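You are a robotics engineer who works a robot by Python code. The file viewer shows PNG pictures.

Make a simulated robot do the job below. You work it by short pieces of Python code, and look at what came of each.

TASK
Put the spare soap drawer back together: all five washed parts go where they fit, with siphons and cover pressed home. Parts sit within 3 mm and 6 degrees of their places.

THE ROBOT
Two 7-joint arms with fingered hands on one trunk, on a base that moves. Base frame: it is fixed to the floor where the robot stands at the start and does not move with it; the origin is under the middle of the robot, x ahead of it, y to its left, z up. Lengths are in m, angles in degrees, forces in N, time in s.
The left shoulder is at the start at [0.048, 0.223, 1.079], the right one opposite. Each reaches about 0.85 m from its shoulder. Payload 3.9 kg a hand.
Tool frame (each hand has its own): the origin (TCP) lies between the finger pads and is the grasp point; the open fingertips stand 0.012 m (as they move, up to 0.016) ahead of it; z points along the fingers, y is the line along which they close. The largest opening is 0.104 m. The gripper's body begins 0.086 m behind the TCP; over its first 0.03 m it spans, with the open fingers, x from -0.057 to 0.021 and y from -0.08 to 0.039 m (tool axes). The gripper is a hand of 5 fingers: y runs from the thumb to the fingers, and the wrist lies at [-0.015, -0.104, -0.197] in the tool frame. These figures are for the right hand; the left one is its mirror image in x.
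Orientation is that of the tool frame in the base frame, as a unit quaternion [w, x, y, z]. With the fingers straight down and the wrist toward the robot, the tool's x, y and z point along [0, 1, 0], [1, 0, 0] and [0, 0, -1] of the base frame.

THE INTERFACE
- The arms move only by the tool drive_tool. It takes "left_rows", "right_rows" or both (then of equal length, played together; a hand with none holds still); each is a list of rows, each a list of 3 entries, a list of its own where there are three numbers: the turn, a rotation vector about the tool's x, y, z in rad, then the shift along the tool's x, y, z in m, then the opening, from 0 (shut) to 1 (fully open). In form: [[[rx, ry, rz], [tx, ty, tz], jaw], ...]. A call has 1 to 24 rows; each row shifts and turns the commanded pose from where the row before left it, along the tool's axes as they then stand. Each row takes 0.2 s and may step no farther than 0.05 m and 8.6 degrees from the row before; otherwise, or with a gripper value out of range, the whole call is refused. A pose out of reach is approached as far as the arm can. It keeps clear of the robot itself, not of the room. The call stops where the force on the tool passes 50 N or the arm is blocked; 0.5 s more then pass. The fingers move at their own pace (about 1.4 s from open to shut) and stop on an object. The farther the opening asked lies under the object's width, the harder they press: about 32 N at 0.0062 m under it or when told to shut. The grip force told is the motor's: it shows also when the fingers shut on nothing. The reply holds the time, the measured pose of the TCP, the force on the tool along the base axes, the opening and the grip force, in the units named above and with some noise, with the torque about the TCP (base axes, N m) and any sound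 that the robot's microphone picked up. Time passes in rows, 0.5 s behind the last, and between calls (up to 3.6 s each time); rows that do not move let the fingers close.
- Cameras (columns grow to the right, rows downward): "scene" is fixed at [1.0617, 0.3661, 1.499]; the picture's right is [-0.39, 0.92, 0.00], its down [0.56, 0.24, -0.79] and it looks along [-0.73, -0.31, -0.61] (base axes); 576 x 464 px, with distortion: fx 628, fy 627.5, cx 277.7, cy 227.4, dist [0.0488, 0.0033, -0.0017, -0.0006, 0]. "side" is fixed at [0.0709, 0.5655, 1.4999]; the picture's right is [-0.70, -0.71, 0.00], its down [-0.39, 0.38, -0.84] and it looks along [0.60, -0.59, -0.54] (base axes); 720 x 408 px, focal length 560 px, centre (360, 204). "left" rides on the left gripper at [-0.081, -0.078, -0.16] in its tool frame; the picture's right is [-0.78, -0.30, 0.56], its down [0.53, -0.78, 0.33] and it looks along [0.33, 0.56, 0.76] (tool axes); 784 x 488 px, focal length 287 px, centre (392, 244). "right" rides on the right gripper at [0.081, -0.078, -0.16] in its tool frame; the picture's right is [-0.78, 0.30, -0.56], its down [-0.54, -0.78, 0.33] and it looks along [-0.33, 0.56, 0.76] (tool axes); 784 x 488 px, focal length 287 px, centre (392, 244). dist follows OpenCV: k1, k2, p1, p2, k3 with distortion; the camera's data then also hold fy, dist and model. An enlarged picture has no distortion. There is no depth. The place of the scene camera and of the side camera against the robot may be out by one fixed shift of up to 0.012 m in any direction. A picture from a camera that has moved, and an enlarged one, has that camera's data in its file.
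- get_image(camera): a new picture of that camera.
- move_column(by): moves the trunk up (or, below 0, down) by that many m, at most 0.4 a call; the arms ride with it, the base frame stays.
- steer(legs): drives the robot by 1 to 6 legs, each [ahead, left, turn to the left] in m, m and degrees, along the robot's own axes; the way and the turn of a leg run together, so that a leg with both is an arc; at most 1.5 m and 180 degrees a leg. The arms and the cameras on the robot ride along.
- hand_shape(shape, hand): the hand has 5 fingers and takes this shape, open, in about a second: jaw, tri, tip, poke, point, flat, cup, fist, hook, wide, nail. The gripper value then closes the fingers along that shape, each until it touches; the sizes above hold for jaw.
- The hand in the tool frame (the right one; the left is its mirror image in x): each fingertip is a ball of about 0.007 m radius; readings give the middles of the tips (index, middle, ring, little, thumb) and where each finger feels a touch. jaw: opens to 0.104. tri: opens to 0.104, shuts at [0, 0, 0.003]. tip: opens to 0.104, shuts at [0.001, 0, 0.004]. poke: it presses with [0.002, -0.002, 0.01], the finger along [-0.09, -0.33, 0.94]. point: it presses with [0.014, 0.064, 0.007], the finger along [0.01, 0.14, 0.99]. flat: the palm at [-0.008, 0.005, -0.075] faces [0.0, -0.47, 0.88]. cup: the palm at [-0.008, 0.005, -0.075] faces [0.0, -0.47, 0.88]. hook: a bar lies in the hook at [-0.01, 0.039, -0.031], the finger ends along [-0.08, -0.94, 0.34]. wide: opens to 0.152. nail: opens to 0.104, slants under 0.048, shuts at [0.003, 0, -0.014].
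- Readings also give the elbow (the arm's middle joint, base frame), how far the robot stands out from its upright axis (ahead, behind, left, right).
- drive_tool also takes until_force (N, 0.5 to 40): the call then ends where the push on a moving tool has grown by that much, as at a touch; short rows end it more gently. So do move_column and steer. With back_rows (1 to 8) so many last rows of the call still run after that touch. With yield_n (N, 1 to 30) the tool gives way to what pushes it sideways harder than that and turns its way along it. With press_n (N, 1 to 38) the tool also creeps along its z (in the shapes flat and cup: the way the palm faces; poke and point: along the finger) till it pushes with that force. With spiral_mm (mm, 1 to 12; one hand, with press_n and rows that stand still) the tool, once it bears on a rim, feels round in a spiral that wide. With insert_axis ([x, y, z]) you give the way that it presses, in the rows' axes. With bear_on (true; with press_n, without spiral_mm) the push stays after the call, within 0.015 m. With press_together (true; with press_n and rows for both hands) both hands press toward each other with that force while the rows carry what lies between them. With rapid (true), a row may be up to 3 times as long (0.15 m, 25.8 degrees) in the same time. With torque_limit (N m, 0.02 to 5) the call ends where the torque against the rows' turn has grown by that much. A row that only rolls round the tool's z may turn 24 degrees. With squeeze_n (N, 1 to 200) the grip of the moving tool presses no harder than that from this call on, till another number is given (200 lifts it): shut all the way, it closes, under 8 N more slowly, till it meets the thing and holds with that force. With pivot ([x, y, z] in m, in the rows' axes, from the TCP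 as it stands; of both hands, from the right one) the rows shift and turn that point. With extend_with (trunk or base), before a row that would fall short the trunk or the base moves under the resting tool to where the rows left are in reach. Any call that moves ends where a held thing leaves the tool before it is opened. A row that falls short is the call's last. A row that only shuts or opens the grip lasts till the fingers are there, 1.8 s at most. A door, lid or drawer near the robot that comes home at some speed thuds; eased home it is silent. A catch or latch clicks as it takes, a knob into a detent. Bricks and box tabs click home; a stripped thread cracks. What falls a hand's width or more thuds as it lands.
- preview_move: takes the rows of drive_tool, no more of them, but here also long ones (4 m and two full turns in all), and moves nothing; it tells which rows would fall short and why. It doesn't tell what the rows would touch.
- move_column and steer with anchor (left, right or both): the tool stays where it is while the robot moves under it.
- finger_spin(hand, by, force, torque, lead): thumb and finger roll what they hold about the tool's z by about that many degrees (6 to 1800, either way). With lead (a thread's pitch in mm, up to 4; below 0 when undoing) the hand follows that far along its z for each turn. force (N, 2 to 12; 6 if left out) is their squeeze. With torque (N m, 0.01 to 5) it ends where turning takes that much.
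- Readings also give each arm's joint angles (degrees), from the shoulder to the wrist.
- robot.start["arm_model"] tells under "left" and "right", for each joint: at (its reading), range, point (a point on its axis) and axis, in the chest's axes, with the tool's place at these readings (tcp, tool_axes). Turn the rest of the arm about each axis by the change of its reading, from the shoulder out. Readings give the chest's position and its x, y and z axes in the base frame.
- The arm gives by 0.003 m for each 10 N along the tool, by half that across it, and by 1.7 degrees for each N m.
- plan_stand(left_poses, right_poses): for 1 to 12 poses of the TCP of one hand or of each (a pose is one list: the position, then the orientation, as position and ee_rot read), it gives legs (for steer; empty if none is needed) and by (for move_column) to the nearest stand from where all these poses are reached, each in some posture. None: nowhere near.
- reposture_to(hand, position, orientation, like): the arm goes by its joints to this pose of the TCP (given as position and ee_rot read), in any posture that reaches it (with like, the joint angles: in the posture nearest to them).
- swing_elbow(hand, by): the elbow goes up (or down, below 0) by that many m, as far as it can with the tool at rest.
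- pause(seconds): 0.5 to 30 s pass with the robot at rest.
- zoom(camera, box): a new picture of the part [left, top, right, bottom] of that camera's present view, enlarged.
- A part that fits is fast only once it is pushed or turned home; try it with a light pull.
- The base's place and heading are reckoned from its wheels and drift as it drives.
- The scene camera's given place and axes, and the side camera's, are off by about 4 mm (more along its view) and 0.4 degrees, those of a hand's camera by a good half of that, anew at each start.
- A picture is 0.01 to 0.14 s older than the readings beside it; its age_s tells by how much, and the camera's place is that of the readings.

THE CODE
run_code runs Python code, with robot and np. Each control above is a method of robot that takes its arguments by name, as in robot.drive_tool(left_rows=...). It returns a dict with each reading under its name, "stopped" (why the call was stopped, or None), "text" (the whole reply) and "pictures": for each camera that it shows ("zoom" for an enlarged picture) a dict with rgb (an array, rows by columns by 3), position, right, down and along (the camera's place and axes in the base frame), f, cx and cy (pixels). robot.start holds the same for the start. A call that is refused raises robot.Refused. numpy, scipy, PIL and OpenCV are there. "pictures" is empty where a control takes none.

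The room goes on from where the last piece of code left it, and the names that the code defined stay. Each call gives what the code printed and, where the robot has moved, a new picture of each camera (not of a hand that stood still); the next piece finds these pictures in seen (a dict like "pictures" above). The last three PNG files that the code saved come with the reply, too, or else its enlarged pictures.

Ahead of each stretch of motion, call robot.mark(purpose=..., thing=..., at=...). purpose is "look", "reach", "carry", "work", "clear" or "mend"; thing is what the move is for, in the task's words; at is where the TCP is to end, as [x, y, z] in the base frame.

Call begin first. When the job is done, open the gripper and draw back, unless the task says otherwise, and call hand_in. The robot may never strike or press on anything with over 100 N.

Request:
begin()

```text
The code runs in /workdir/runs/start0.
time_s: 0.0
left_position: [0.5103, 0.3248, 1.1801]
left_ee_rot: [0.0, 0.707, 0.707, -0.001]
left_ft_force: [0.1, 0.3, 1.5]
left_ft_torque: [-0.01, 0.03, -0.05]
left_width: 0.1036
left_finger_force: 0.1
left_shape: jaw
left_fingertips: [[-0.0057, 0.0576, 0.003], [0.0109, 0.0593, 0.0045], [0.0282, 0.0603, -0.0004], [0.0432, 0.0574, -0.0187], [-0.0004, -0.0587, 0.0023]]
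left_joint angles: [106.2, 47.0, -41.1, 88.5, 68.2, -115.3, 28.3]
left_elbow: [0.2774, 0.452, 1.1299]
right_position: [0.4775, -0.0896, 1.1221]
right_ee_rot: [-0.001, 0.707, 0.707, -0.001]
right_ft_force: [-0.1, 0.2, 0.1]
right_ft_torque: [0.02, 0.0, 0.01]
right_width: 0.1035
right_finger_force: 0.0
right_shape: jaw
right_fingertips: [[0.0059, 0.0577, 0.002], [-0.0108, 0.0587, 0.0037], [-0.0284, 0.0599, 0.0007], [-0.0436, 0.0578, -0.0186], [-0.0004, -0.059, 0.0023]]
right_joint angles: [108.8, 26.2, -56.7, 104.1, -109.1, 114.7, -113.2]
right_elbow: [0.3429, -0.3536, 1.1438]
trunk travel left (down, up): [-0.2, 0.191]
robot x, y, heading: [-0.0008, -0.0027, -0.1]
stands out: [0.587, 0.414, 0.533, 0.425]
chest position: [0.0105, 0.0006, 1.0823]
chest axes: [[0.9911, -0.0001, -0.1332], [0.0, 1.0, -0.0009], [0.1332, 0.0009, 0.9911]]
at 0 s; pictures: scene, right, left, side
```

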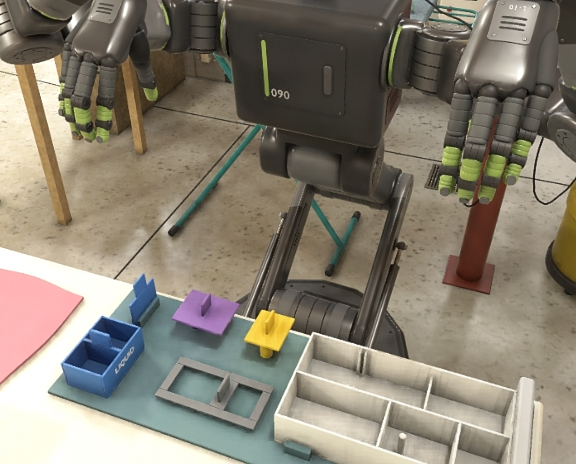

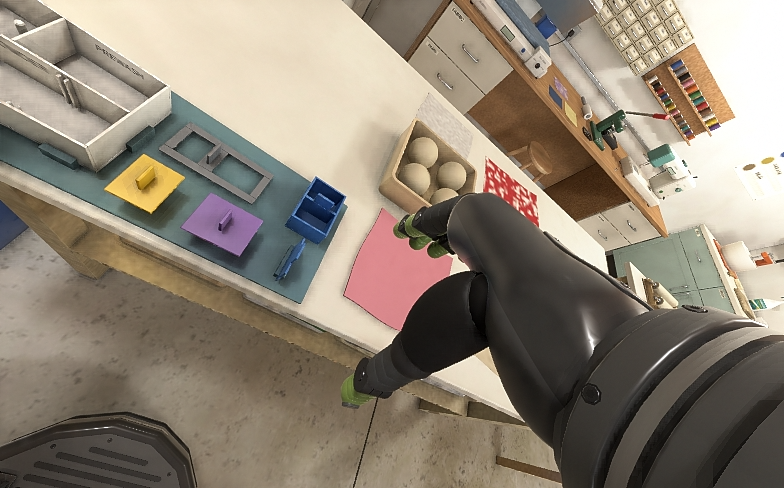

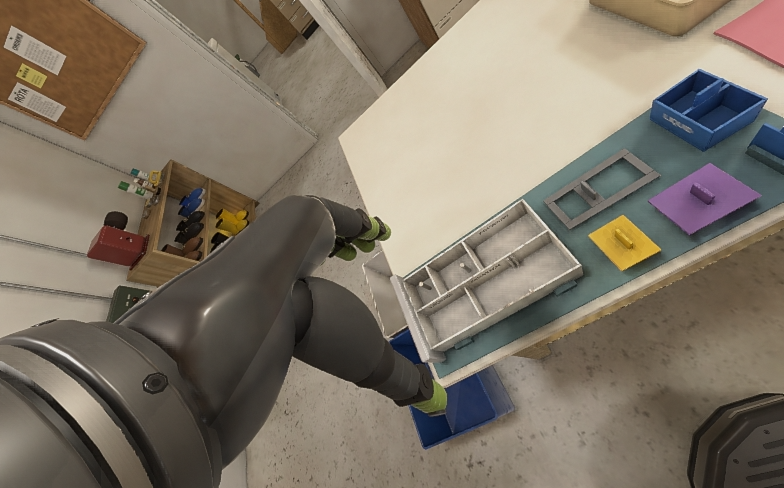

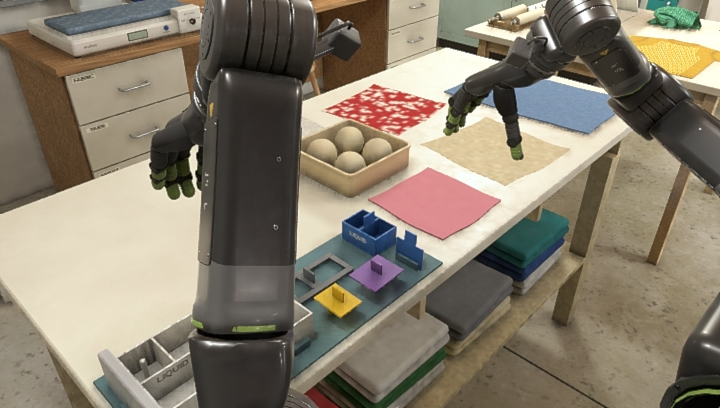

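```python
print(robot.start.keys())
for k,v in robot.start['pictures'].items():
    print(k,{a:(b if a!='rgb' else b.shape) for a,b in v.items()})
print(robot.start['arm_model'])
Z={}
Z['s1']=robot.zoom(camera='scene',box=[260,310,560,464])['pictures']['zoom']
Z['s2']=robot.zoom(camera='scene',box=[40,260,310,450])['pictures']['zoom']
Z['l1']=robot.zoom(camera='left',box=[380,180,600,380])['pictures']['zoom']
```

```text
dict_keys(['stopped', 'text', 'time_s', 'left_position', 'left_ee_rot', 'left_ft_force', 'left_ft_torque', 'left_width', 'left_finger_force', 'left_shape', 'left_fingertips', 'left_joint angles', 'left_elbow', 'right_position', 'right_ee_rot', 'right_ft_force', 'right_ft_torque', 'right_width', 'right_finger_force', 'right_shape', 'right_fingertips', 'right_joint angles', 'right_elbow', 'trunk travel left (down, up)', 'robot x, y, heading', 'stands out', 'chest position', 'chest axes', 'pictures', 'arm_model'])
scene {'position': array([1.0617, 0.3661, 1.499 ]), 'right': array([-0.3885,  0.9215,  0.    ]), 'down': array([ 0.5624,  0.2371, -0.7921]), 'along': array([-0.7299, -0.3077, -0.6104]), 'f': 628.0, 'cx': 277.7, 'cy': 227.4, 'fy': 627.5, 'dist': array([ 0.0488,  0.0033, -0.0017, -0.0006,  0.    ]), 'model': 'radial', 'age_s': 0.09, 'rgb': (464, 576, 3)}
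right {'position': array([ 0.3982, -0.0082,  1.2818]), 'right': array([ 0.2961, -0.7753,  0.5578]), 'down': array([-0.7772, -0.5351, -0.3311]), 'along': array([ 0.5552, -0.3356, -0.761 ]), 'f': 287.4, 'cx': 392.0, 'cy': 244.0, 'age_s': 0.091, 'rgb': (488, 784, 3)}
left {'position': array([0.4332, 0.2453, 1.3386]), 'right': array([-0.2956, -0.7772, -0.5556]), 'down': array([-0.7774,  0.5337, -0.3329]), 'along': array([ 0.5553,  0.3335, -0.7618]), 'f': 287.4, 'cx': 392.0, 'cy': 244.0, 'age_s': 0.105, 'rgb': (488, 784, 3)}
side {'position': array([0.0709, 0.5655, 1.4999]), 'right': array([-0.7003, -0.7138,  0.    ]), 'down': array([-0.3878,  0.3804, -0.8396]), 'along': array([ 0.5993, -0.588 , -0.5432]), 'f': 560.5, 'cx': 360.0, 'cy': 204.0, 'age_s': 0.105, 'rgb': (408, 720, 3)}
{'left': {'at': [106.23, 46.96, -41.06, 88.51, 68.24, -115.28, 28.35], 'range': [[-66.0, 170.0], [-23.0, 147.0], [-147.0, 147.0], [2.0, 144.0], [-164.0, 164.0], [-115.0, 115.0], [-172.0, 172.0]], 'point': [[0.0378, 0.1525, 0.0006], [0.0378, 0.222, 0.0006], [0.1021, 0.2939, 0.0196], [0.2572, 0.4525, 0.0809], [0.2959, 0.4257, 0.1678], [0.3505, 0.3373, 0.3453], [0.3892, 0.3373, 0.3062]], 'axis': [[0.0001, -1.0, -0.0009], [-0.2814, -0.0009, 0.9596], [-0.6548, -0.7308, -0.1927], [0.7138, -0.5141, -0.4757], [-0.2655, 0.4299, -0.8629], [-0.3374, -0.8799, -0.3346], [-0.7033, -0.0006, 0.7109]], 'slides': [False, False, False, False, False, False, False], 'tcp': [0.4804, 0.3224, 0.1638], 'tool_axes': [[-0.0001, 1.0, 0.0007], [0.991, 0.0, 0.1339], [0.1339, 0.0007, -0.991]]}, 'right': {'at': [108.81, 26.21, -56.69, 104.06, -109.09, 114.75, -113.2], 'range': [[-66.0, 170.0], [-23.0, 147.0], [-147.0, 147.0], [2.0, 144.0], [-164.0, 164.0], [-115.0, 115.0], [-172.0, 172.0]], 'point': [[0.0378, -0.1546, 0.0003], [0.0378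, -0.2241, 0.0002], [0.1212, -0.2675, 0.0288], [0.3193, -0.3538, 0.1082], [0.3327, -0.278, 0.1702], [0.3244, -0.1065, 0.2833], [0.3631, -0.1065, 0.2442]], 'axis': [[0.0001, -1.0, -0.0009], [0.3243, 0.0009, -0.9459], [0.8487, -0.4418, 0.2906], [-0.5004, -0.4934, 0.7114], [-0.0403, 0.8341, 0.5501], [-0.6536, 0.3944, -0.6459], [0.7032, 0.001, -0.711]], 'slides': [False, False, False, False, False, False, False], 'tcp': [0.4543, -0.0913, 0.1018], 'tool_axes': [[-0.0004, 1.0, 0.0011], [0.991, 0.0002, 0.1337], [0.1337, 0.0011, -0.991]]}}
at 0 s; pictures: 002_zoom.png, 003_zoom.png, 004_zoom.png
```

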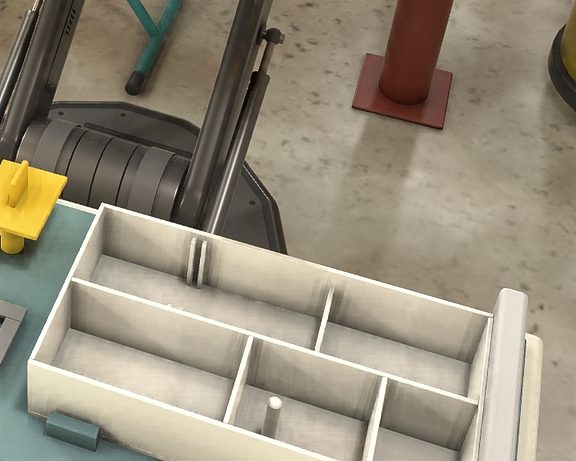

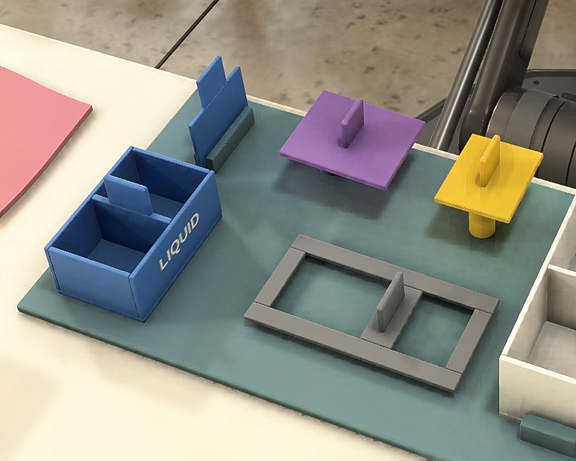

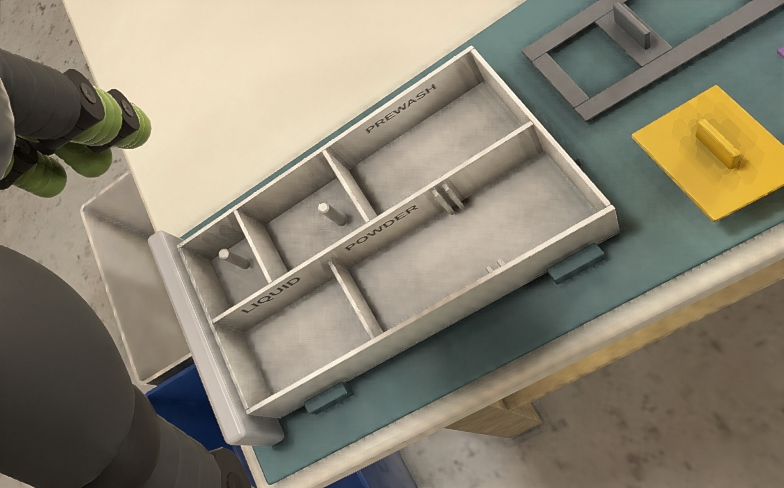

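```python
Z['l2']=robot.zoom(camera='left',box=[530,50,784,280])['pictures']['zoom']
Z['r1']=robot.zoom(camera='right',box=[90,110,360,310])['pictures']['zoom']
Z['d1']=robot.zoom(camera='side',box=[280,195,460,335])['pictures']['zoom']
for k in Z: print(k,{a:(b if a!='rgb' else b.shape) for a,b in Z[k].items()})
```

```text
s1 {'position': array([1.0617, 0.3661, 1.499 ]), 'right': array([-0.3885,  0.9215,  0.    ]), 'down': array([ 0.5624,  0.2371, -0.7921]), 'along': array([-0.7299, -0.3077, -0.6104]), 'f': 1216.6, 'cx': 34.1, 'cy': 0.1, 'age_s': 0.09, 'rgb': (461, 576, 3)}
s2 {'position': array([1.0617, 0.3661, 1.499 ]), 'right': array([-0.3885,  0.9215,  0.    ]), 'down': array([ 0.5624,  0.2371, -0.7921]), 'along': array([-0.7299, -0.3077, -0.6104]), 'f': 1348.9, 'cx': 506.6, 'cy': -42.8, 'age_s': 0.09, 'rgb': (461, 576, 3)}
l1 {'position': array([0.4332, 0.2453, 1.3386]), 'right': array([-0.2956, -0.7772, -0.5556]), 'down': array([-0.7774,  0.5337, -0.3329]), 'along': array([ 0.5553,  0.3335, -0.7618]), 'f': 701.4, 'cx': 152.9, 'cy': 156.2, 'age_s': 0.105, 'rgb': (488, 784, 3)}
l2 {'position': array([0.4332, 0.2453, 1.3386]), 'right': array([-0.2956, -0.7772, -0.5556]), 'down': array([-0.7774,  0.5337, -0.3329]), 'along': array([ 0.5553,  0.3335, -0.7618]), 'f': 609.9, 'cx': -47.7, 'cy': 411.6, 'age_s': 0.105, 'rgb': (488, 784, 3)}
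r1 {'position': array([ 0.3982, -0.0082,  1.2818]), 'right': array([ 0.2961, -0.7753,  0.5578]), 'down': array([-0.7772, -0.5351, -0.3311]), 'along': array([ 0.5552, -0.3356, -0.761 ]), 'f': 701.4, 'cx': 799.5, 'cy': 327.0, 'age_s': 0.091, 'rgb': (488, 784, 3)}
d1 {'position': array([0.0709, 0.5655, 1.4999]), 'right': array([-0.7003, -0.7138,  0.    ]), 'down': array([-0.3878,  0.3804, -0.8396]), 'along': array([ 0.5993, -0.588 , -0.5432]), 'f': 1633.4, 'cx': 330.9, 'cy': 26.2, 'age_s': 0.105, 'rgb': (408, 720, 3)}
at 0 s; pictures: 005_zoom.png, 006_zoom.png, 007_zoom.png
```

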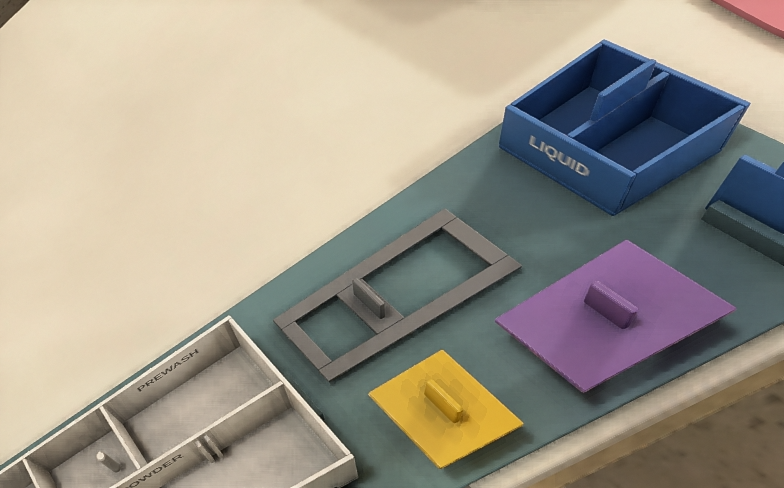

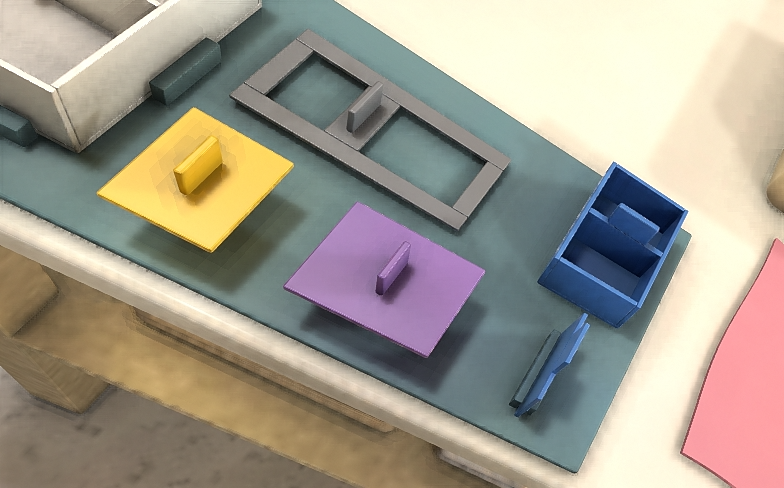

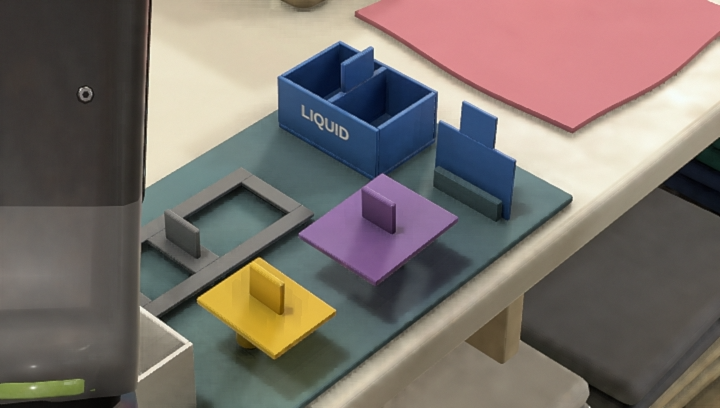

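```python
import cv2, pickle
from PIL import Image, ImageDraw
def ray(p,u,v):
    if 'dist' in p:
        K=np.array([[p['f'],0,p['cx']],[0,p.get('fy',p['f']),p['cy']],[0,0,1.]])
        x,y=cv2.undistortPoints(np.array([[[u,v]]],float),K,np.array(p['dist']))[0,0]
    else:
        x=(u-p['cx'])/p['f']; y=(v-p['cy'])/p['f']
    d=x*np.array(p['right'])+y*np.array(p['down'])+np.array(p['along'])
    return np.array(p['position'],float),d/np.linalg.norm(d)
def proj(p,X):
    X=np.atleast_2d(X)-np.array(p['position'])
    x=X@p['right']; y=X@p['down']; z=X@p['along']
    x=x/z;y=y/z
    if 'dist' in p:
        k1,k2,p1,p2,k3=p['dist']; r2=x*x+y*y; c=1+k1*r2+k2*r2*r2+k3*r2**3
        x,y=x*c+2*p1*x*y+p2*(r2+2*x*x), y*c+p1*(r2+2*y*y)+2*p2*x*y
    return np.stack([p['f']*x+p['cx'],p.get('fy',p['f'])*y+p['cy']],1)
def tri(obs):
    A=np.zeros((3,3));b=np.zeros(3);rs=[]
    for p,u,v in obs:
        o,d=ray(p,u,v);M=np.eye(3)-np.outer(d,d);A+=M;b+=M@o;rs.append((o,d))
    X=np.linalg.solve(A,b)
    return X,[round(1000*np.linalg.norm(np.cross(X-o,d)),1) for o,d in rs]
def onz(p,u,v,z):
    o,d=ray(p,u,v);return o+d*(z-o[2])/d[2]
def zm(name,cam,box):
    Z[name]=robot.zoom(camera=cam,box=box)['pictures']['zoom'];return Z[name]
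np.set_printoptions(precision=4,suppress=True)
zm('l3','left',[385,245,515,370]); zm('l4','left',[470,190,600,310]); zm('r2','right',[0,0,200,180]);
```

```text
at 0 s; pictures: 008_zoom.png, 009_zoom.png, 010_zoom.png
```

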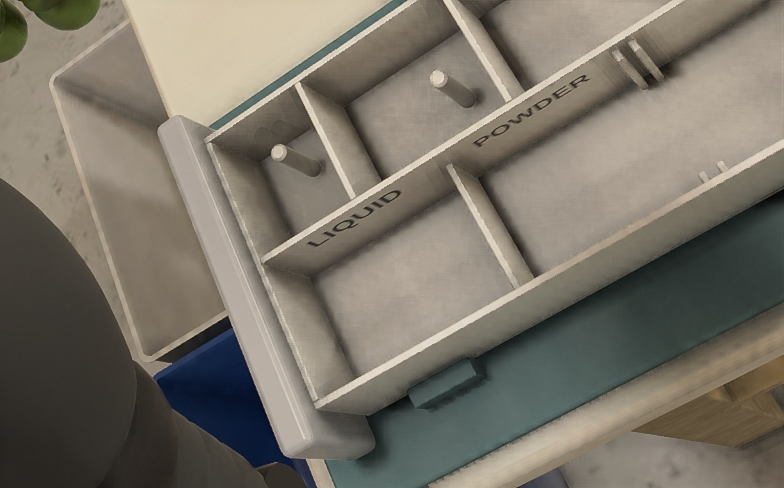

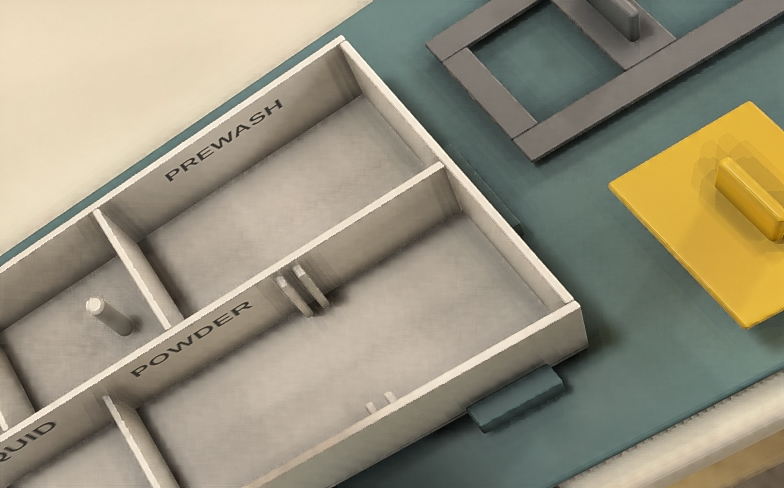

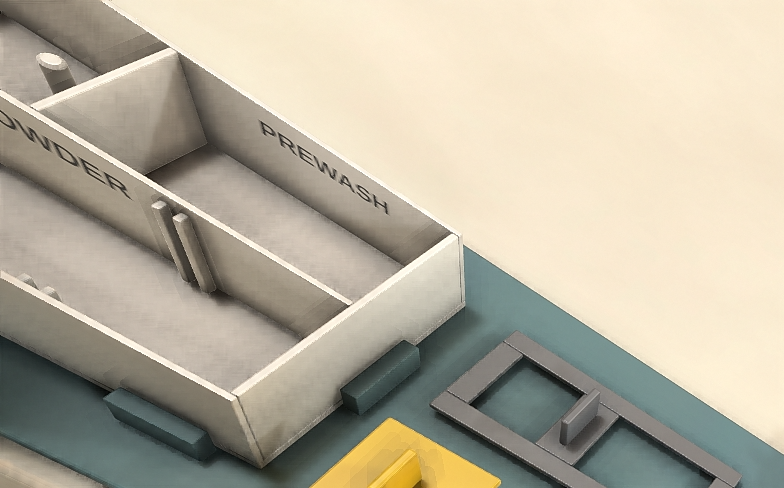

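```python
zm('s3','scene',[270,325,410,440]); zm('s4','scene',[380,345,550,464]); zm('s5','scene',[150,345,280,445]);
```

```text
at 0 s; pictures: 011_zoom.png, 012_zoom.png, 013_zoom.png
```

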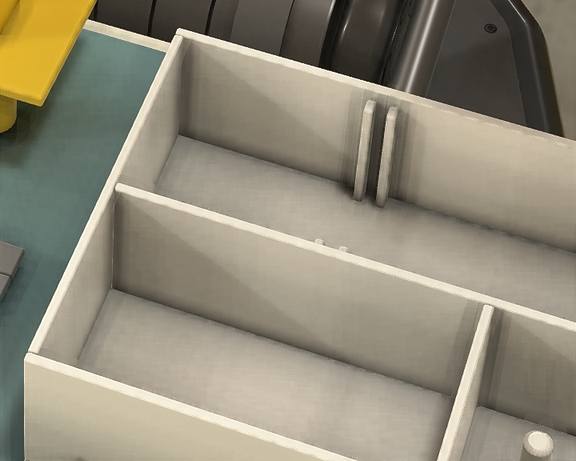

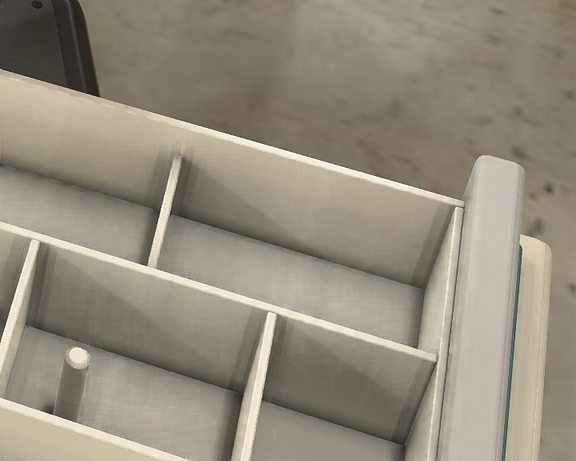

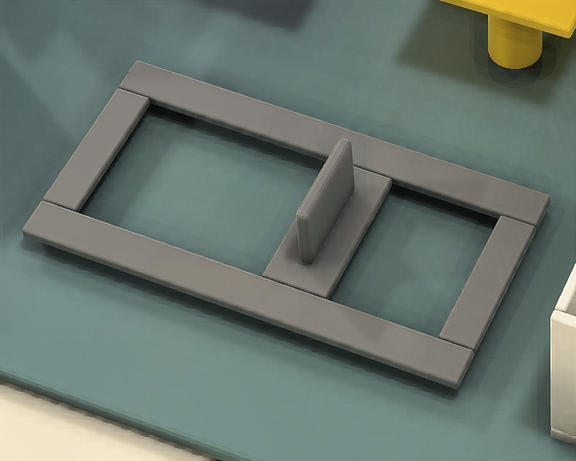

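```python
zm('s6','scene',[165,270,305,375]); zm('s7','scene',[50,305,160,400]); zm('s8','scene',[100,260,196,337]);
```

```text
at 0 s; pictures: 014_zoom.png, 015_zoom.png, 016_zoom.png
```

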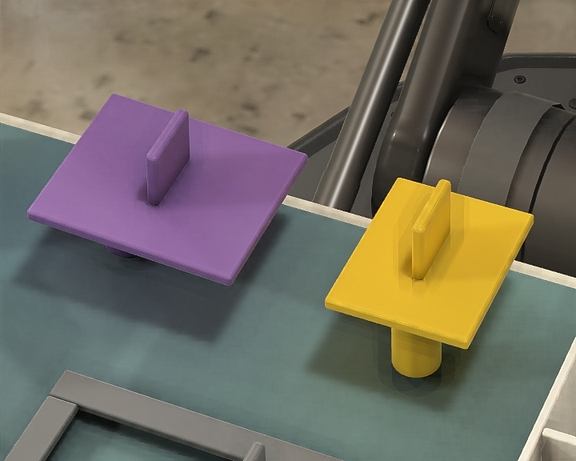

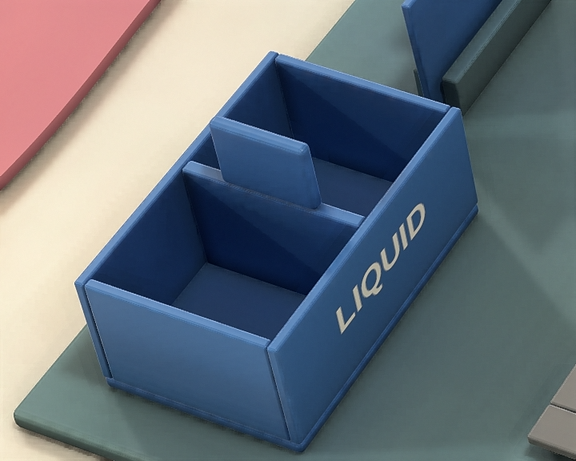

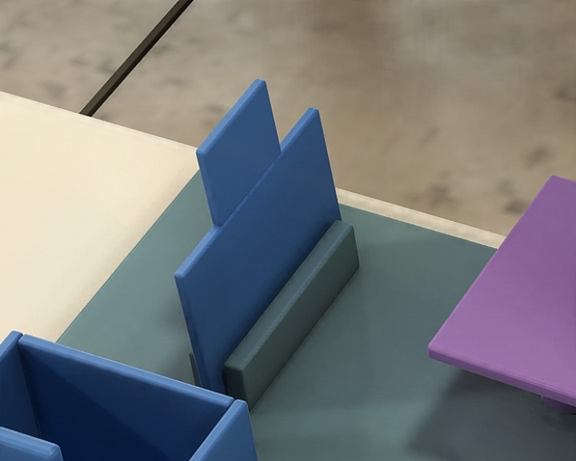

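```python
zm('r3','right',[95,115,280,225]); zm('r4','right',[170,180,320,290]); zm('r5','right',[250,165,380,255]);
```

```text
at 0 s; pictures: 017_zoom.png, 018_zoom.png, 019_zoom.png
```

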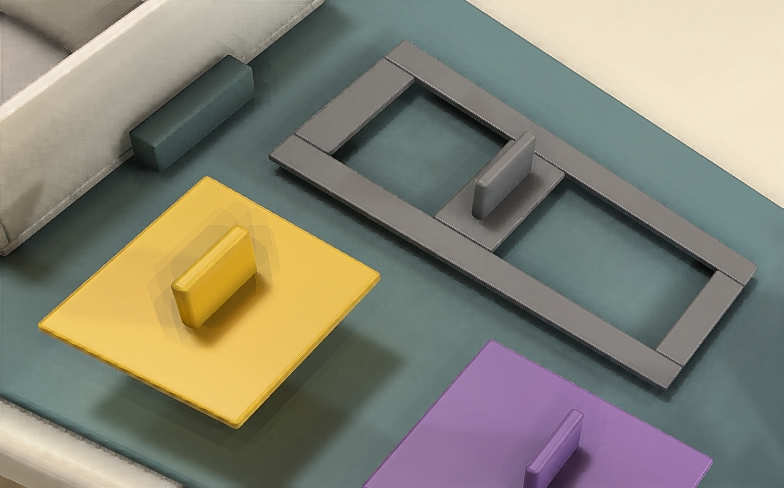

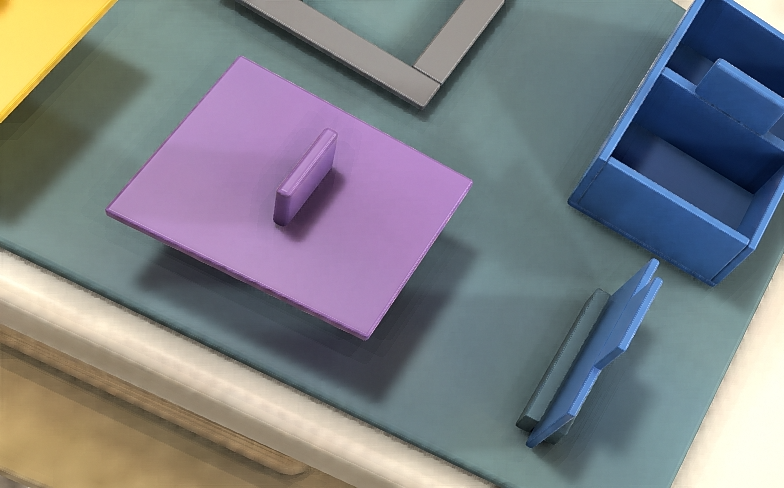

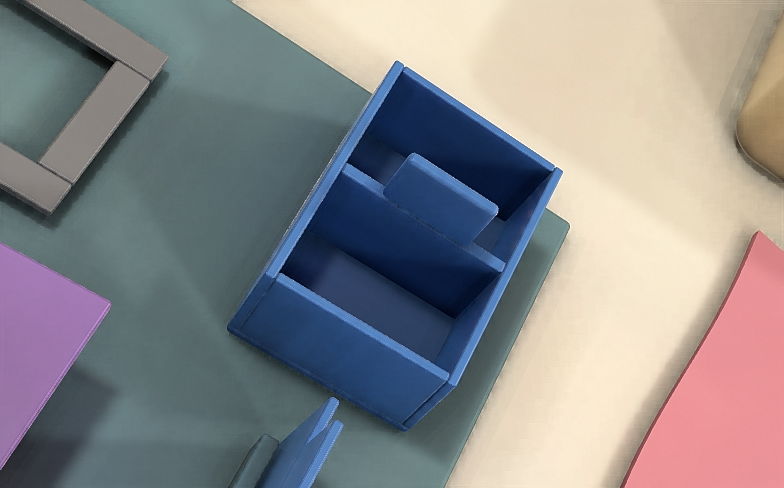

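```python
zm('l5','left',[535,140,685,275]); zm('l6','left',[635,60,784,240]); zm('d2','side',[90,305,230,408]);
```

```text
at 0 s; pictures: 020_zoom.png, 021_zoom.png, 022_zoom.png
```

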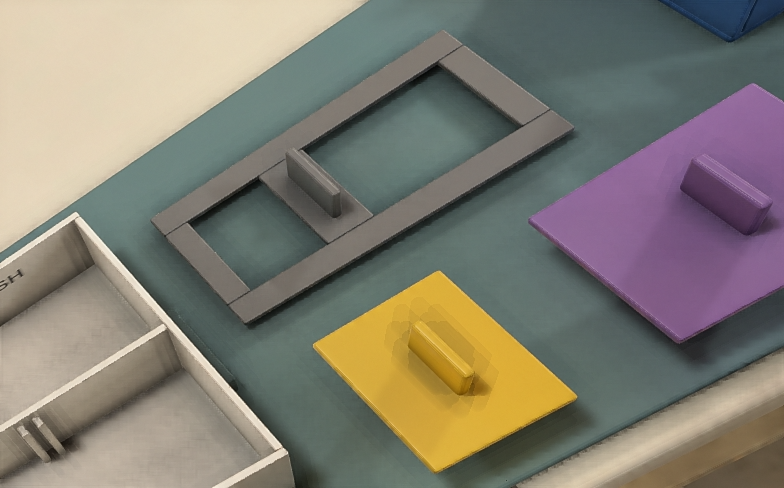

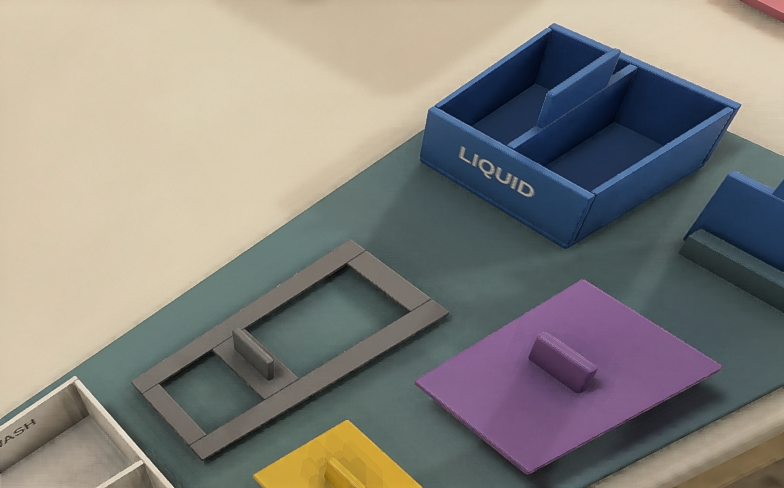

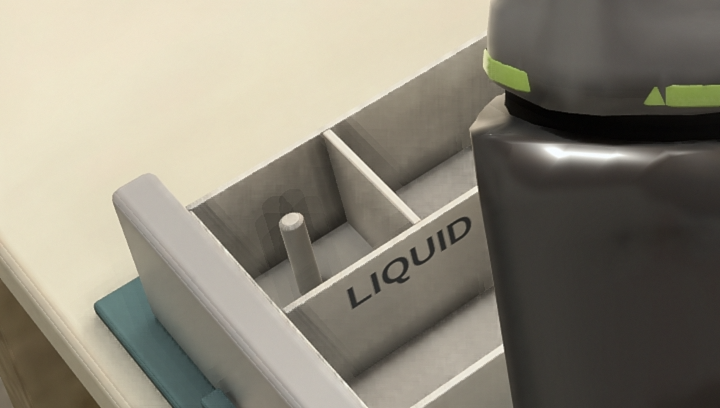

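```python
OB={
'cov++':[('s5',457,383),('r3',406,41),('l5',151,220)],
'cov-+':[('s5',549,196),('r3',270,156),('l5',246,321)],
'cov--':[('s5',138,61),('r3',667,386),('l5',574,127)],
'cov+-':[('s5',23,231),('r3',756,266),('l5',445,31)],
'yel++':[('s6',468,343),('r3',207,177),('l5',314,345),('d1',197,300)],
'yel-+':[('s6',533,214),('r3',38,325),('l5',436,470),('d1',275,354)],
'yel--':[('s6',399,178),('r3',238,425),('l5',577,397),('d1',335,310)],
'yel+-':[('s6',325,302),('r3',380,274),('l5',439,271),('d1',258,258)],
'pur++':[('s6',231,279),('r4',241,56),('l6',416,381),('d1',299,234)],
'pur-+':[('s6',307,154),('r4',106,210),('l6',528,471),('d1',375,279)],
'pur--':[('s6',113,94),('r4',367,337),('l6',721,366),('d1',457,217)],
'pur+-':[('s6',27,212),('r4',473,181),('l6',583,280),('d1',383,174)],
'dr--':[('s3',178,30),('l4',580,304),('r2',234,396)],
'dr+-':[('s3',25,354),('l4',343,37),('r2',461,235)],
'cup++':[('s7',278,349),('r5',397,61),('l6',428,109),('d1',278,77)],
'cup-+':[('s7',460,109),('r5',265,273),('l6',591,197),('d1',377,128)],
'cup--':[('s7',272,52),('r5',457,384),('l6',741,104),('d1',438,91)],
'cup+-':[('s7',75,279),('r5',563,171),('l6',554,24),('d1',340,41)],
'post2':[('s4',77,356),('l3',438,78),('l4',94,305),('r2',50,60)],
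'post1':[('l3',279,152),('d2',291,219)],
}
for k,o in OB.items():
    X,e=tri([(Z[n],u,v) for n,u,v in o]); print(k,X,e)
```

```text
cov++ [0.674  0.171  0.8696] [np.float64(1.3), np.float64(2.2), np.float64(1.6)]
cov-+ [0.6105 0.1691 0.8708] [np.float64(1.8), np.float64(2.3), np.float64(1.2)]
cov-- [0.6137 0.0419 0.873 ] [np.float64(1.1), np.float64(2.0), np.float64(1.7)]
cov+- [0.6768 0.0432 0.8714] [np.float64(0.8), np.float64(0.8), np.float64(1.5)]
yel++ [0.5797 0.162  0.9046] [np.float64(2.2), np.float64(4.2), np.float64(2.4), np.float64(4.7)]
yel-+ [0.5221 0.1596 0.9042] [np.float64(2.8), np.float64(4.3), np.float64(2.0), np.float64(4.3)]
yel-- [0.5238 0.1143 0.904 ] [np.float64(2.4), np.float64(4.4), np.float64(2.5), np.float64(4.4)]
yel+- [0.5816 0.1163 0.905 ] [np.float64(1.5), np.float64(3.8), np.float64(2.5), np.float64(4.7)]
pur++ [0.5828 0.0846 0.903 ] [np.float64(1.5), np.float64(3.7), np.float64(2.3), np.float64(4.3)]
pur-+ [0.5255 0.0827 0.9046] [np.float64(2.0), np.float64(4.2), np.float64(2.4), np.float64(4.4)]
pur-- [0.528  0.0138 0.9076] [np.float64(1.1), np.float64(3.7), np.float64(2.1), np.float64(3.7)]
pur+- [0.5852 0.0152 0.9067] [np.float64(0.4), np.float64(3.0), np.float64(2.5), np.float64(3.7)]
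dr-- [0.546  0.1934 0.914 ] [np.float64(2.6), np.float64(0.7), np.float64(3.2)]
dr+- [0.6728 0.1975 0.9124] [np.float64(1.3), np.float64(1.8), np.float64(2.3)]
cup++ [ 0.6998 -0.0081  0.9072] [np.float64(0.9), np.float64(3.7), np.float64(2.5), np.float64(4.2)]
cup-+ [ 0.6153 -0.011   0.9092] [np.float64(0.6), np.float64(3.5), np.float64(2.4), np.float64(4.7)]
cup-- [ 0.6177 -0.0681  0.9088] [np.float64(0.3), np.float64(2.9), np.float64(2.4), np.float64(3.6)]
cup+- [ 0.7017 -0.0657  0.9076] [np.float64(2.0), np.float64(3.2), np.float64(3.0), np.float64(4.0)]
post2 [0.6367 0.3324 0.8995] [np.float64(2.2), np.float64(0.5), np.float64(0.6), np.float64(3.1)]
post1 [0.6416 0.4096 0.914 ] [np.float64(3.6), np.float64(3.6)]
at 0 s; pictures: none, as the robot has not moved
```

```python
from scipy.optimize import least_squares
from scipy.spatial.transform import Rotation as Rot
def corr(p,d):
    q=dict(p); R=Rot.from_rotvec(d[3:6]).as_matrix()
    q['position']=np.array(p['position'])+d[:3]
    A=np.array([p['right'],p['down'],p['along']]).T
    U,_,Vt=np.linalg.svd(A);A=R@U@Vt
    q['right'],q['down'],q['along']=A.T
    return q
def Rz(a): 
    c,s=np.cos(a),np.sin(a);return np.array([[c,-s,0],[s,c,0],[0,0,1]])
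cams='srld'
rect0={'cov':[0.644,0.106,0.871,0,0.063,0.127],'yel':[0.552,0.138,0.904,0,0.058,0.046],'pur':[0.555,0.049,0.904,0,0.058,0.069],'cup':[0.659,-0.038,0.908,0,0.084,0.057]}
free=['dr--','dr+-','post2','post1']
def unpack(x):
    C={c:x[6*i:6*i+6] for i,c in enumerate(cams)}; sh=x[24:27]; i=27; P={};Rr={}
    for k in rect0:
        r=x[i:i+6];i+=6;Rr[k]=r
        for a,sa in (('+',1),('-',-1)):
            for b,sb in (('+',1),('-',-1)):
                P[k+a+b]=r[:3]+Rz(r[3])@np.array([sa*r[4]/2,sb*r[5]/2,0])
    for k in free: P[k]=x[i:i+3];i+=3
    return C,sh,P,Rr
def camof(n,C,sh):
    d=C[n[0]].copy()
    if n[0] in 'sd': d[:3]+=sh
    return corr(Z[n],d)
def res(x):
    C,sh,P,Rr=unpack(x);r=[]
    for k,o in OB.items():
        for n,u,v in o: r+=list((proj(camof(n,C,sh),P[k])[0]-[u,v])/1.3)
    for c in cams:
        s=1 if c in 'sd' else 0.6
        r+=list(C[c][:3]/(0.003*s))+list(C[c][3:]/np.radians(0.3*s))
    r+=list(sh/0.006); r.append((P['dr--'][2]-P['dr+-'][2])/0.0003);r.append((P['post1'][2]-P['post2'][2])/0.002)
    return np.array(r)
x0=np.concatenate([np.zeros(27)]+[rect0[k] for k in rect0]+[tri([(Z[n],u,v) for n,u,v in OB[k]])[0] for k in free])
sol=least_squares(res,x0,x_scale=0.001,loss='soft_l1')
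C,sh,P,Rr=unpack(sol.x)
for c in cams: print(c,C[c][:3]*1000,np.degrees(C[c][3:]))
print(sh*1000)
for k in Rr: print(k,Rr[k],np.degrees(Rr[k][3]))
for k in free: print(k,P[k])
for k,o in OB.items(): print(k,[(n,np.round(proj(camof(n,C,sh),P[k])[0]-[u,v],1).tolist()) for n,u,v in o])
```

```text
s [ 0.0344 -0.1903 -1.2567] [0.1772 0.058  0.6509]
r [-0.7495  0.2406  2.03  ] [0.2151 0.023  0.0473]
l [ 1.179  -0.3588 -1.0788] [ 0.1199 -0.0489 -0.1773]
d [-0.8886  0.5123 -0.0116] [-0.06   -0.0102  0.0469]
[-3.9008  1.2892 -7.49  ]
cov [0.6456 0.1075 0.8691 0.0293 0.0635 0.1278] 1.6812018825346635
yel [0.5522 0.1387 0.8989 0.042  0.0581 0.046 ] 2.403607992402138
pur [0.5563 0.0488 0.8986 0.0382 0.0576 0.0705] 2.191292297971522
cup [ 0.6602 -0.0388  0.9013  0.04    0.0844  0.058 ] 2.293598144109715
dr-- [0.5474 0.1941 0.912 ]
dr+- [0.6744 0.1988 0.912 ]
post2 [0.6375 0.3324 0.901 ]
post1 [0.6461 0.4113 0.9018]
cov++ [('s5', [-0.7, -0.5]), ('r3', [-0.7, -0.5]), ('l5', [0.3, -0.4])]
cov-+ [('s5', [0.1, 0.7]), ('r3', [0.4, -0.1]), ('l5', [0.2, 2.0])]
cov-- [('s5', [-0.8, 0.7]), ('r3', [-1.2, 1.8]), ('l5', [-0.2, -0.0])]
cov+- [('s5', [0.5, -1.1]), ('r3', [1.5, 0.0]), ('l5', [-2.7, -0.7])]
yel++ [('s6', [-0.7, 2.1]), ('r3', [0.1, 1.5]), ('l5', [-0.3, 0.3]), ('d1', [-0.2, 0.3])]
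yel-+ [('s6', [0.5, -0.5]), ('r3', [0.4, -1.0]), ('l5', [0.3, 0.7]), ('d1', [-0.6, -0.4])]
yel-- [('s6', [-0.6, -2.3]), ('r3', [-1.2, -2.3]), ('l5', [1.2, -2.2]), ('d1', [0.8, -1.5])]
yel+- [('s6', [0.9, 1.0]), ('r3', [0.1, 1.2]), ('l5', [-0.7, 0.4]), ('d1', [0.4, 0.6])]
pur++ [('s6', [-0.2, -3.2]), ('r4', [-0.6, -2.8]), ('l6', [-0.5, -1.3]), ('d1', [-0.4, -2.4])]
pur-+ [('s6', [0.4, -1.5]), ('r4', [0.9, -3.5]), ('l6', [0.6, -0.8]), ('d1', [-0.2, 0.2])]
pur-- [('s6', [-0.2, 3.4]), ('r4', [1.6, 0.8]), ('l6', [0.8, 1.5]), ('d1', [1.2, 1.4])]
pur+- [('s6', [1.0, 2.8]), ('r4', [-0.3, 2.8]), ('l6', [-0.2, 1.0]), ('d1', [-0.5, 1.1])]
dr-- [('s3', [-0.5, -0.1]), ('l4', [-1.2, -0.3]), ('r2', [-0.5, 3.5])]
dr+- [('s3', [0.4, 0.1]), ('l4', [0.7, -0.8]), ('r2', [-0.3, -0.3])]
cup++ [('s7', [-0.6, -0.3]), ('r5', [-0.2, -0.5]), ('l6', [1.3, 0.8]), ('d1', [-0.1, -0.6])]
cup-+ [('s7', [-0.0, -0.0]), ('r5', [2.1, -0.1]), ('l6', [-1.9, 1.3]), ('d1', [-0.6, 2.6])]
cup-- [('s7', [-1.1, -1.4]), ('r5', [-0.5, 0.7]), ('l6', [0.0, 0.1]), ('d1', [0.2, -0.4])]
cup+- [('s7', [1.6, 1.3]), ('r5', [-0.4, -0.2]), ('l6', [0.3, -0.7]), ('d1', [0.1, -1.0])]
post2 [('s4', [0.2, 0.0]), ('l3', [0.1, -0.1]), ('l4', [0.3, -0.2]), ('r2', [-0.0, -0.2])]
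post1 [('l3', [-0.1, -0.2]), ('d2', [0.1, 0.2])]
at 0 s; pictures: none, as the robot has not moved
```

```python
def cam(n): return camof(n,C,sh)
yawD=np.arctan2(P['dr+-'][1]-P['dr--'][1],P['dr+-'][0]-P['dr--'][0]); print(np.degrees(yawD))
O=P['dr--'].copy()
def ortho(p,o,yaw,z,ur,vr,s=4000,grid=0.01):
    us=np.arange(ur[0],ur[1],1/s);vs=np.arange(vr[0],vr[1],1/s)
    V,U=np.meshgrid(vs,us)
    X=np.stack([U,V,0*U],-1).reshape(-1,3)@Rz(yaw).T+np.array([o[0],o[1],z])
    uv=proj(p,X).reshape(U.shape+(2,)).astype(np.float32)
    im=cv2.remap(np.ascontiguousarray(p['rgb']),uv[...,0],uv[...,1],cv2.INTER_CUBIC)
    if grid:
        for u in np.arange(np.ceil(ur[0]/grid)*grid,ur[1],grid):
            y=int(round((u-ur[0])*s));cv2.line(im,(0,y),(8,y),(255,0,0),1);cv2.putText(im,'%d'%round(u*1000),(9,y+4),0,0.35,(255,0,0),1)
        for v in np.arange(np.ceil(vr[0]/grid)*grid,vr[1],grid):
            x=int(round((v-vr[0])*s));cv2.line(im,(x,0),(x,8),(255,0,0),1);cv2.putText(im,'%d'%round(v*1000),(x-8,20),0,0.35,(255,0,0),1)
    return im
def save(n,im): Image.fromarray(im).save(n)
def mos(ns,*a,**k):
    ims=[ortho(cam(n),*a,**k) for n in ns]
    out=ims[0].copy()
    for im in ims[1:]:
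        m=out.sum(2)==0; out[m]=im[m]
    return out
save('o1.png',mos(['l3','l4'],O,yawD,0.912,(-0.015,0.145),(-0.015,0.275)))
save('o2.png',mos(['s3','s4'],O,yawD,0.912,(-0.015,0.145),(-0.015,0.275)))
save('o3.png',mos(['r2'],O,yawD,0.912,(-0.015,0.145),(-0.015,0.275)))
```

```text
2.1064065957645326
at 0 s; pictures: o1.png, o2.png, o3.png
```

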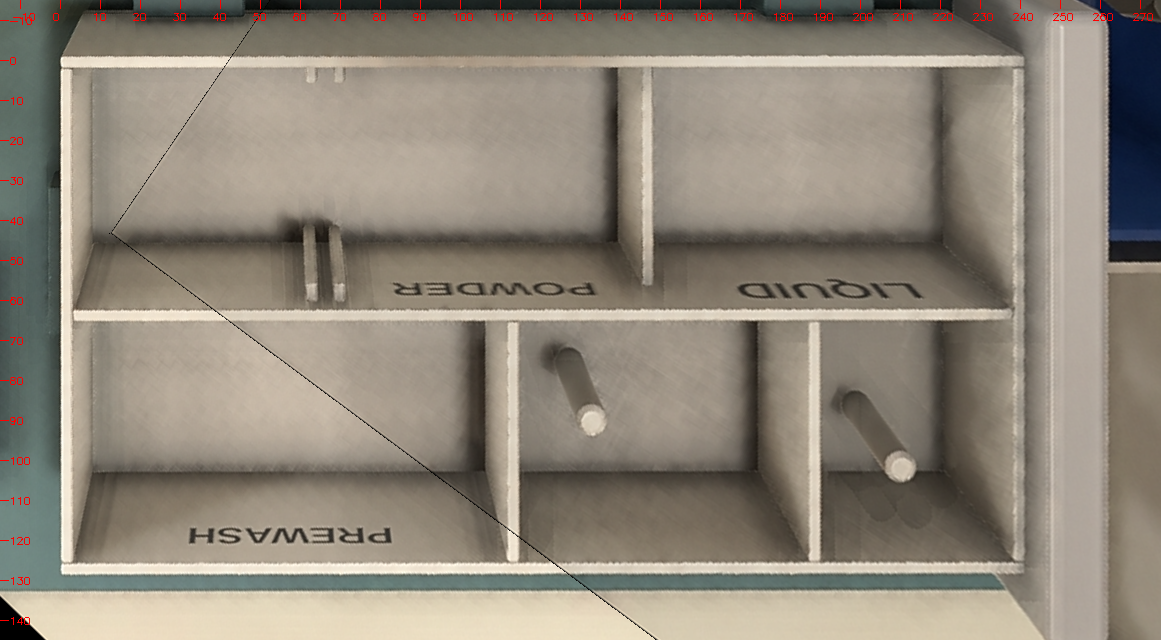

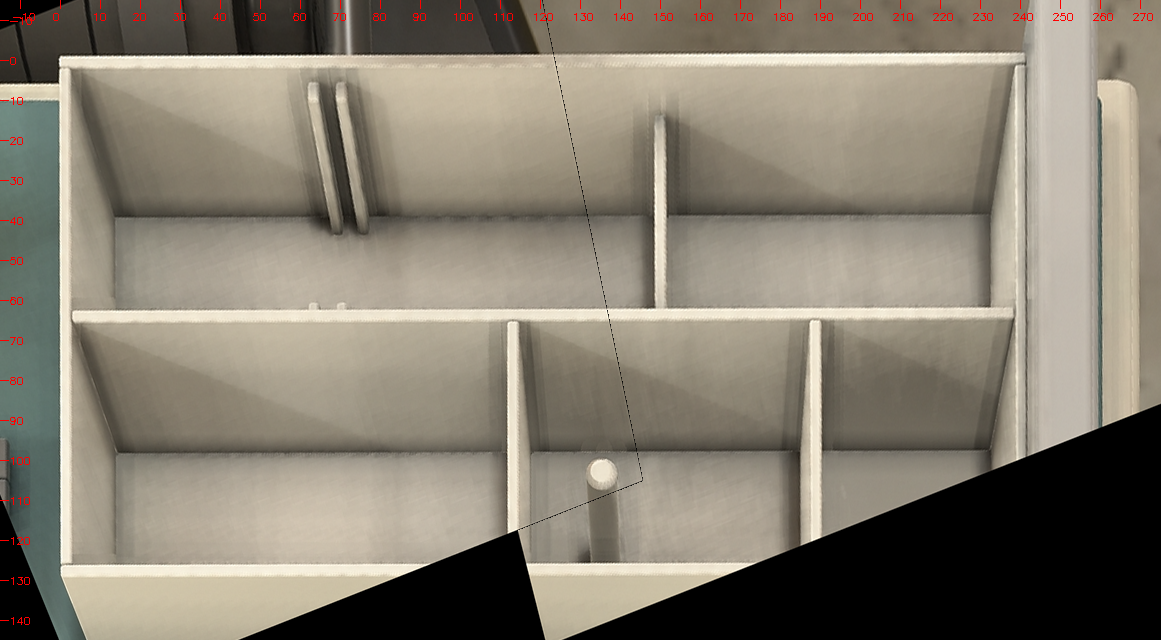

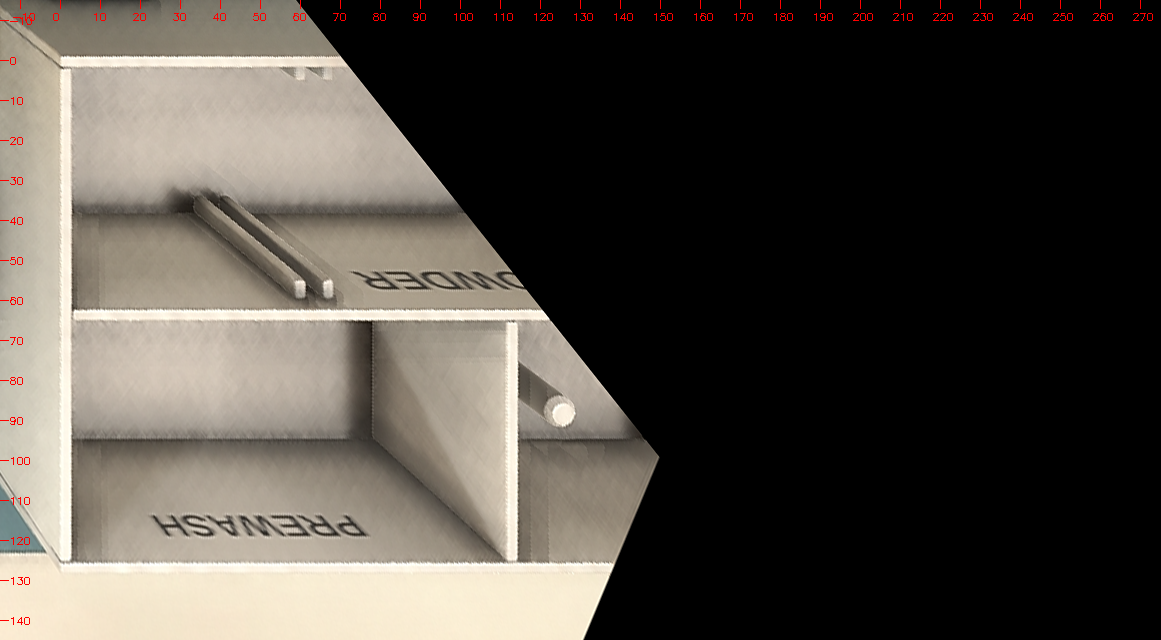

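```python
def T(*o): 
    X,e=tri([(cam(n),u,v) for n,u,v in o]); return X,[float(a) for a in e]
for k,o in OB.items(): print(k,*T(*o))
def toD(X): return Rz(-yawD)@(np.array(X)-O)
print('posts',toD(P['post1']),toD(P['post2']))
print('mat corner +-',T(('s7',14,415),('r5',570,224)))
print('cup bottom -+',T(('s7',478,212),('r5',228,330),('l6',570,247),('d1',378,175)))
print('div tab -',T(('s8',261,80),('r4',622,349),('d1',496,118)))
print('div tab +',T(('s8',200,150),('r4',655,260),('d1',463,101)))
print('div sh -',T(('s8',314,109),('r4',572,416),('d1',514,158)))
print('div sh +',T(('s8',179,274),('l6',734,173),('d1',439,121)))
print('yel tab -',T(('s6',445,181),('r3',177,286),('l5',468,374)))
print('yel tab +',T(('s6',418,226),('r3',243,229),('l5',417,324)))
print('pur tab -',T(('s6',183,112),('r4',282,192),('l6',593,369)))
print('pur tab +',T(('s6',152,156),('r4',331,131),('l6',541,334)))
print('cov tab -',T(('s5',346,141),('r3',479,182),('l5',337,190)))
print('cov tab +',T(('s5',303,216),('r3',530,133),('l5',291,151)))
print('cup tab +',T(('s7',306,146),('r5',414,156),('l6',550,94)))
print('cup tab -',T(('s7',213,120),('r5',496,208),('l6',616,51)))
zm('d3','side',[305,270,400,330]); zm('s9','scene',[165,295,261,372]); zm('s10','scene',[225,300,321,377]);
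```

```text
cov++ [0.6755 0.1724 0.8688] [0.1, 0.2, 0.1]
cov-+ [0.6121 0.1704 0.8695] [0.1, 0.4, 0.5]
cov-- [0.6158 0.0429 0.8696] [0.2, 0.4, 0.3]
cov+- [0.6789 0.0445 0.8686] [0.3, 0.6, 0.6]
yel++ [0.5801 0.1629 0.8996] [0.1, 0.2, 0.1, 0.2]
yel-+ [0.5222 0.1603 0.8986] [0.0, 0.2, 0.3, 0.2]
yel-- [0.5242 0.1146 0.8978] [0.1, 0.3, 0.3, 0.3]
yel+- [0.5823 0.1169 0.8994] [0.2, 0.1, 0.2, 0.2]
pur++ [0.5836 0.085  0.897 ] [0.1, 0.2, 0.1, 0.1]
pur-+ [0.526  0.0828 0.8979] [0.2, 0.6, 0.3, 0.5]
pur-- [0.5289 0.013  0.9   ] [0.3, 0.5, 0.3, 0.4]
pur+- [0.5864 0.0148 0.8997] [0.3, 0.4, 0.1, 0.4]
dr-- [0.5477 0.1943 0.9127] [0.3, 0.8, 0.7]
dr+- [0.6744 0.1988 0.9118] [0.2, 0.3, 0.1]
cup++ [ 0.7014 -0.0081  0.9012] [0.2, 0.2, 0.6, 0.4]
cup-+ [ 0.6168 -0.0115  0.9022] [0.7, 0.8, 0.3, 0.9]
cup-- [ 0.6194 -0.0694  0.9012] [0.3, 0.3, 0.2, 0.1]
cup+- [ 0.7035 -0.0662  0.9011] [0.6, 0.2, 0.2, 0.5]
post2 [0.6375 0.3324 0.901 ] [0.1, 0.0, 0.1, 0.1]
post1 [0.646  0.4113 0.9019] [0.1, 0.1]
posts [ 0.1066  0.2134 -0.0102] [ 0.0951  0.1348 -0.011 ]
mat corner +- (array([ 0.72  , -0.0832,  0.8595]), [0.1, 0.1])
cup bottom -+ (array([ 0.6169, -0.0123,  0.8637]), [2.0, 1.0, 0.7, 2.6])
div tab - (array([ 0.5523, -0.0458,  0.9271]), [0.4, 0.3, 0.5])
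div tab + (array([ 0.5788, -0.0424,  0.9294]), [1.4, 2.7, 2.6])
div sh - (array([ 0.5361, -0.0454,  0.9057]), [0.2, 1.1, 1.0])
div sh + (array([ 0.5936, -0.0432,  0.905 ]), [0.4, 0.6, 0.9])
yel tab - (array([0.5403, 0.1384, 0.921 ]), [0.5, 0.2, 0.3])
yel tab + (array([0.5622, 0.1389, 0.922 ]), [0.3, 0.3, 0.5])
pur tab - (array([0.5451, 0.0496, 0.9205]), [0.4, 0.6, 0.2])
pur tab + (array([0.5672, 0.0505, 0.921 ]), [0.2, 0.3, 0.3])
cov tab - (array([0.6322, 0.1194, 0.8907]), [0.3, 0.7, 0.8])
cov tab + (array([0.6583, 0.1202, 0.8898]), [0.2, 0.3, 0.4])
cup tab + (array([ 0.6598, -0.0253,  0.9236]), [0.2, 0.4, 0.4])
cup tab - (array([ 0.6612, -0.0518,  0.923 ]), [0.3, 0.2, 0.4])
at 0 s; pictures: 023_zoom.png, 024_zoom.png, 025_zoom.png
```

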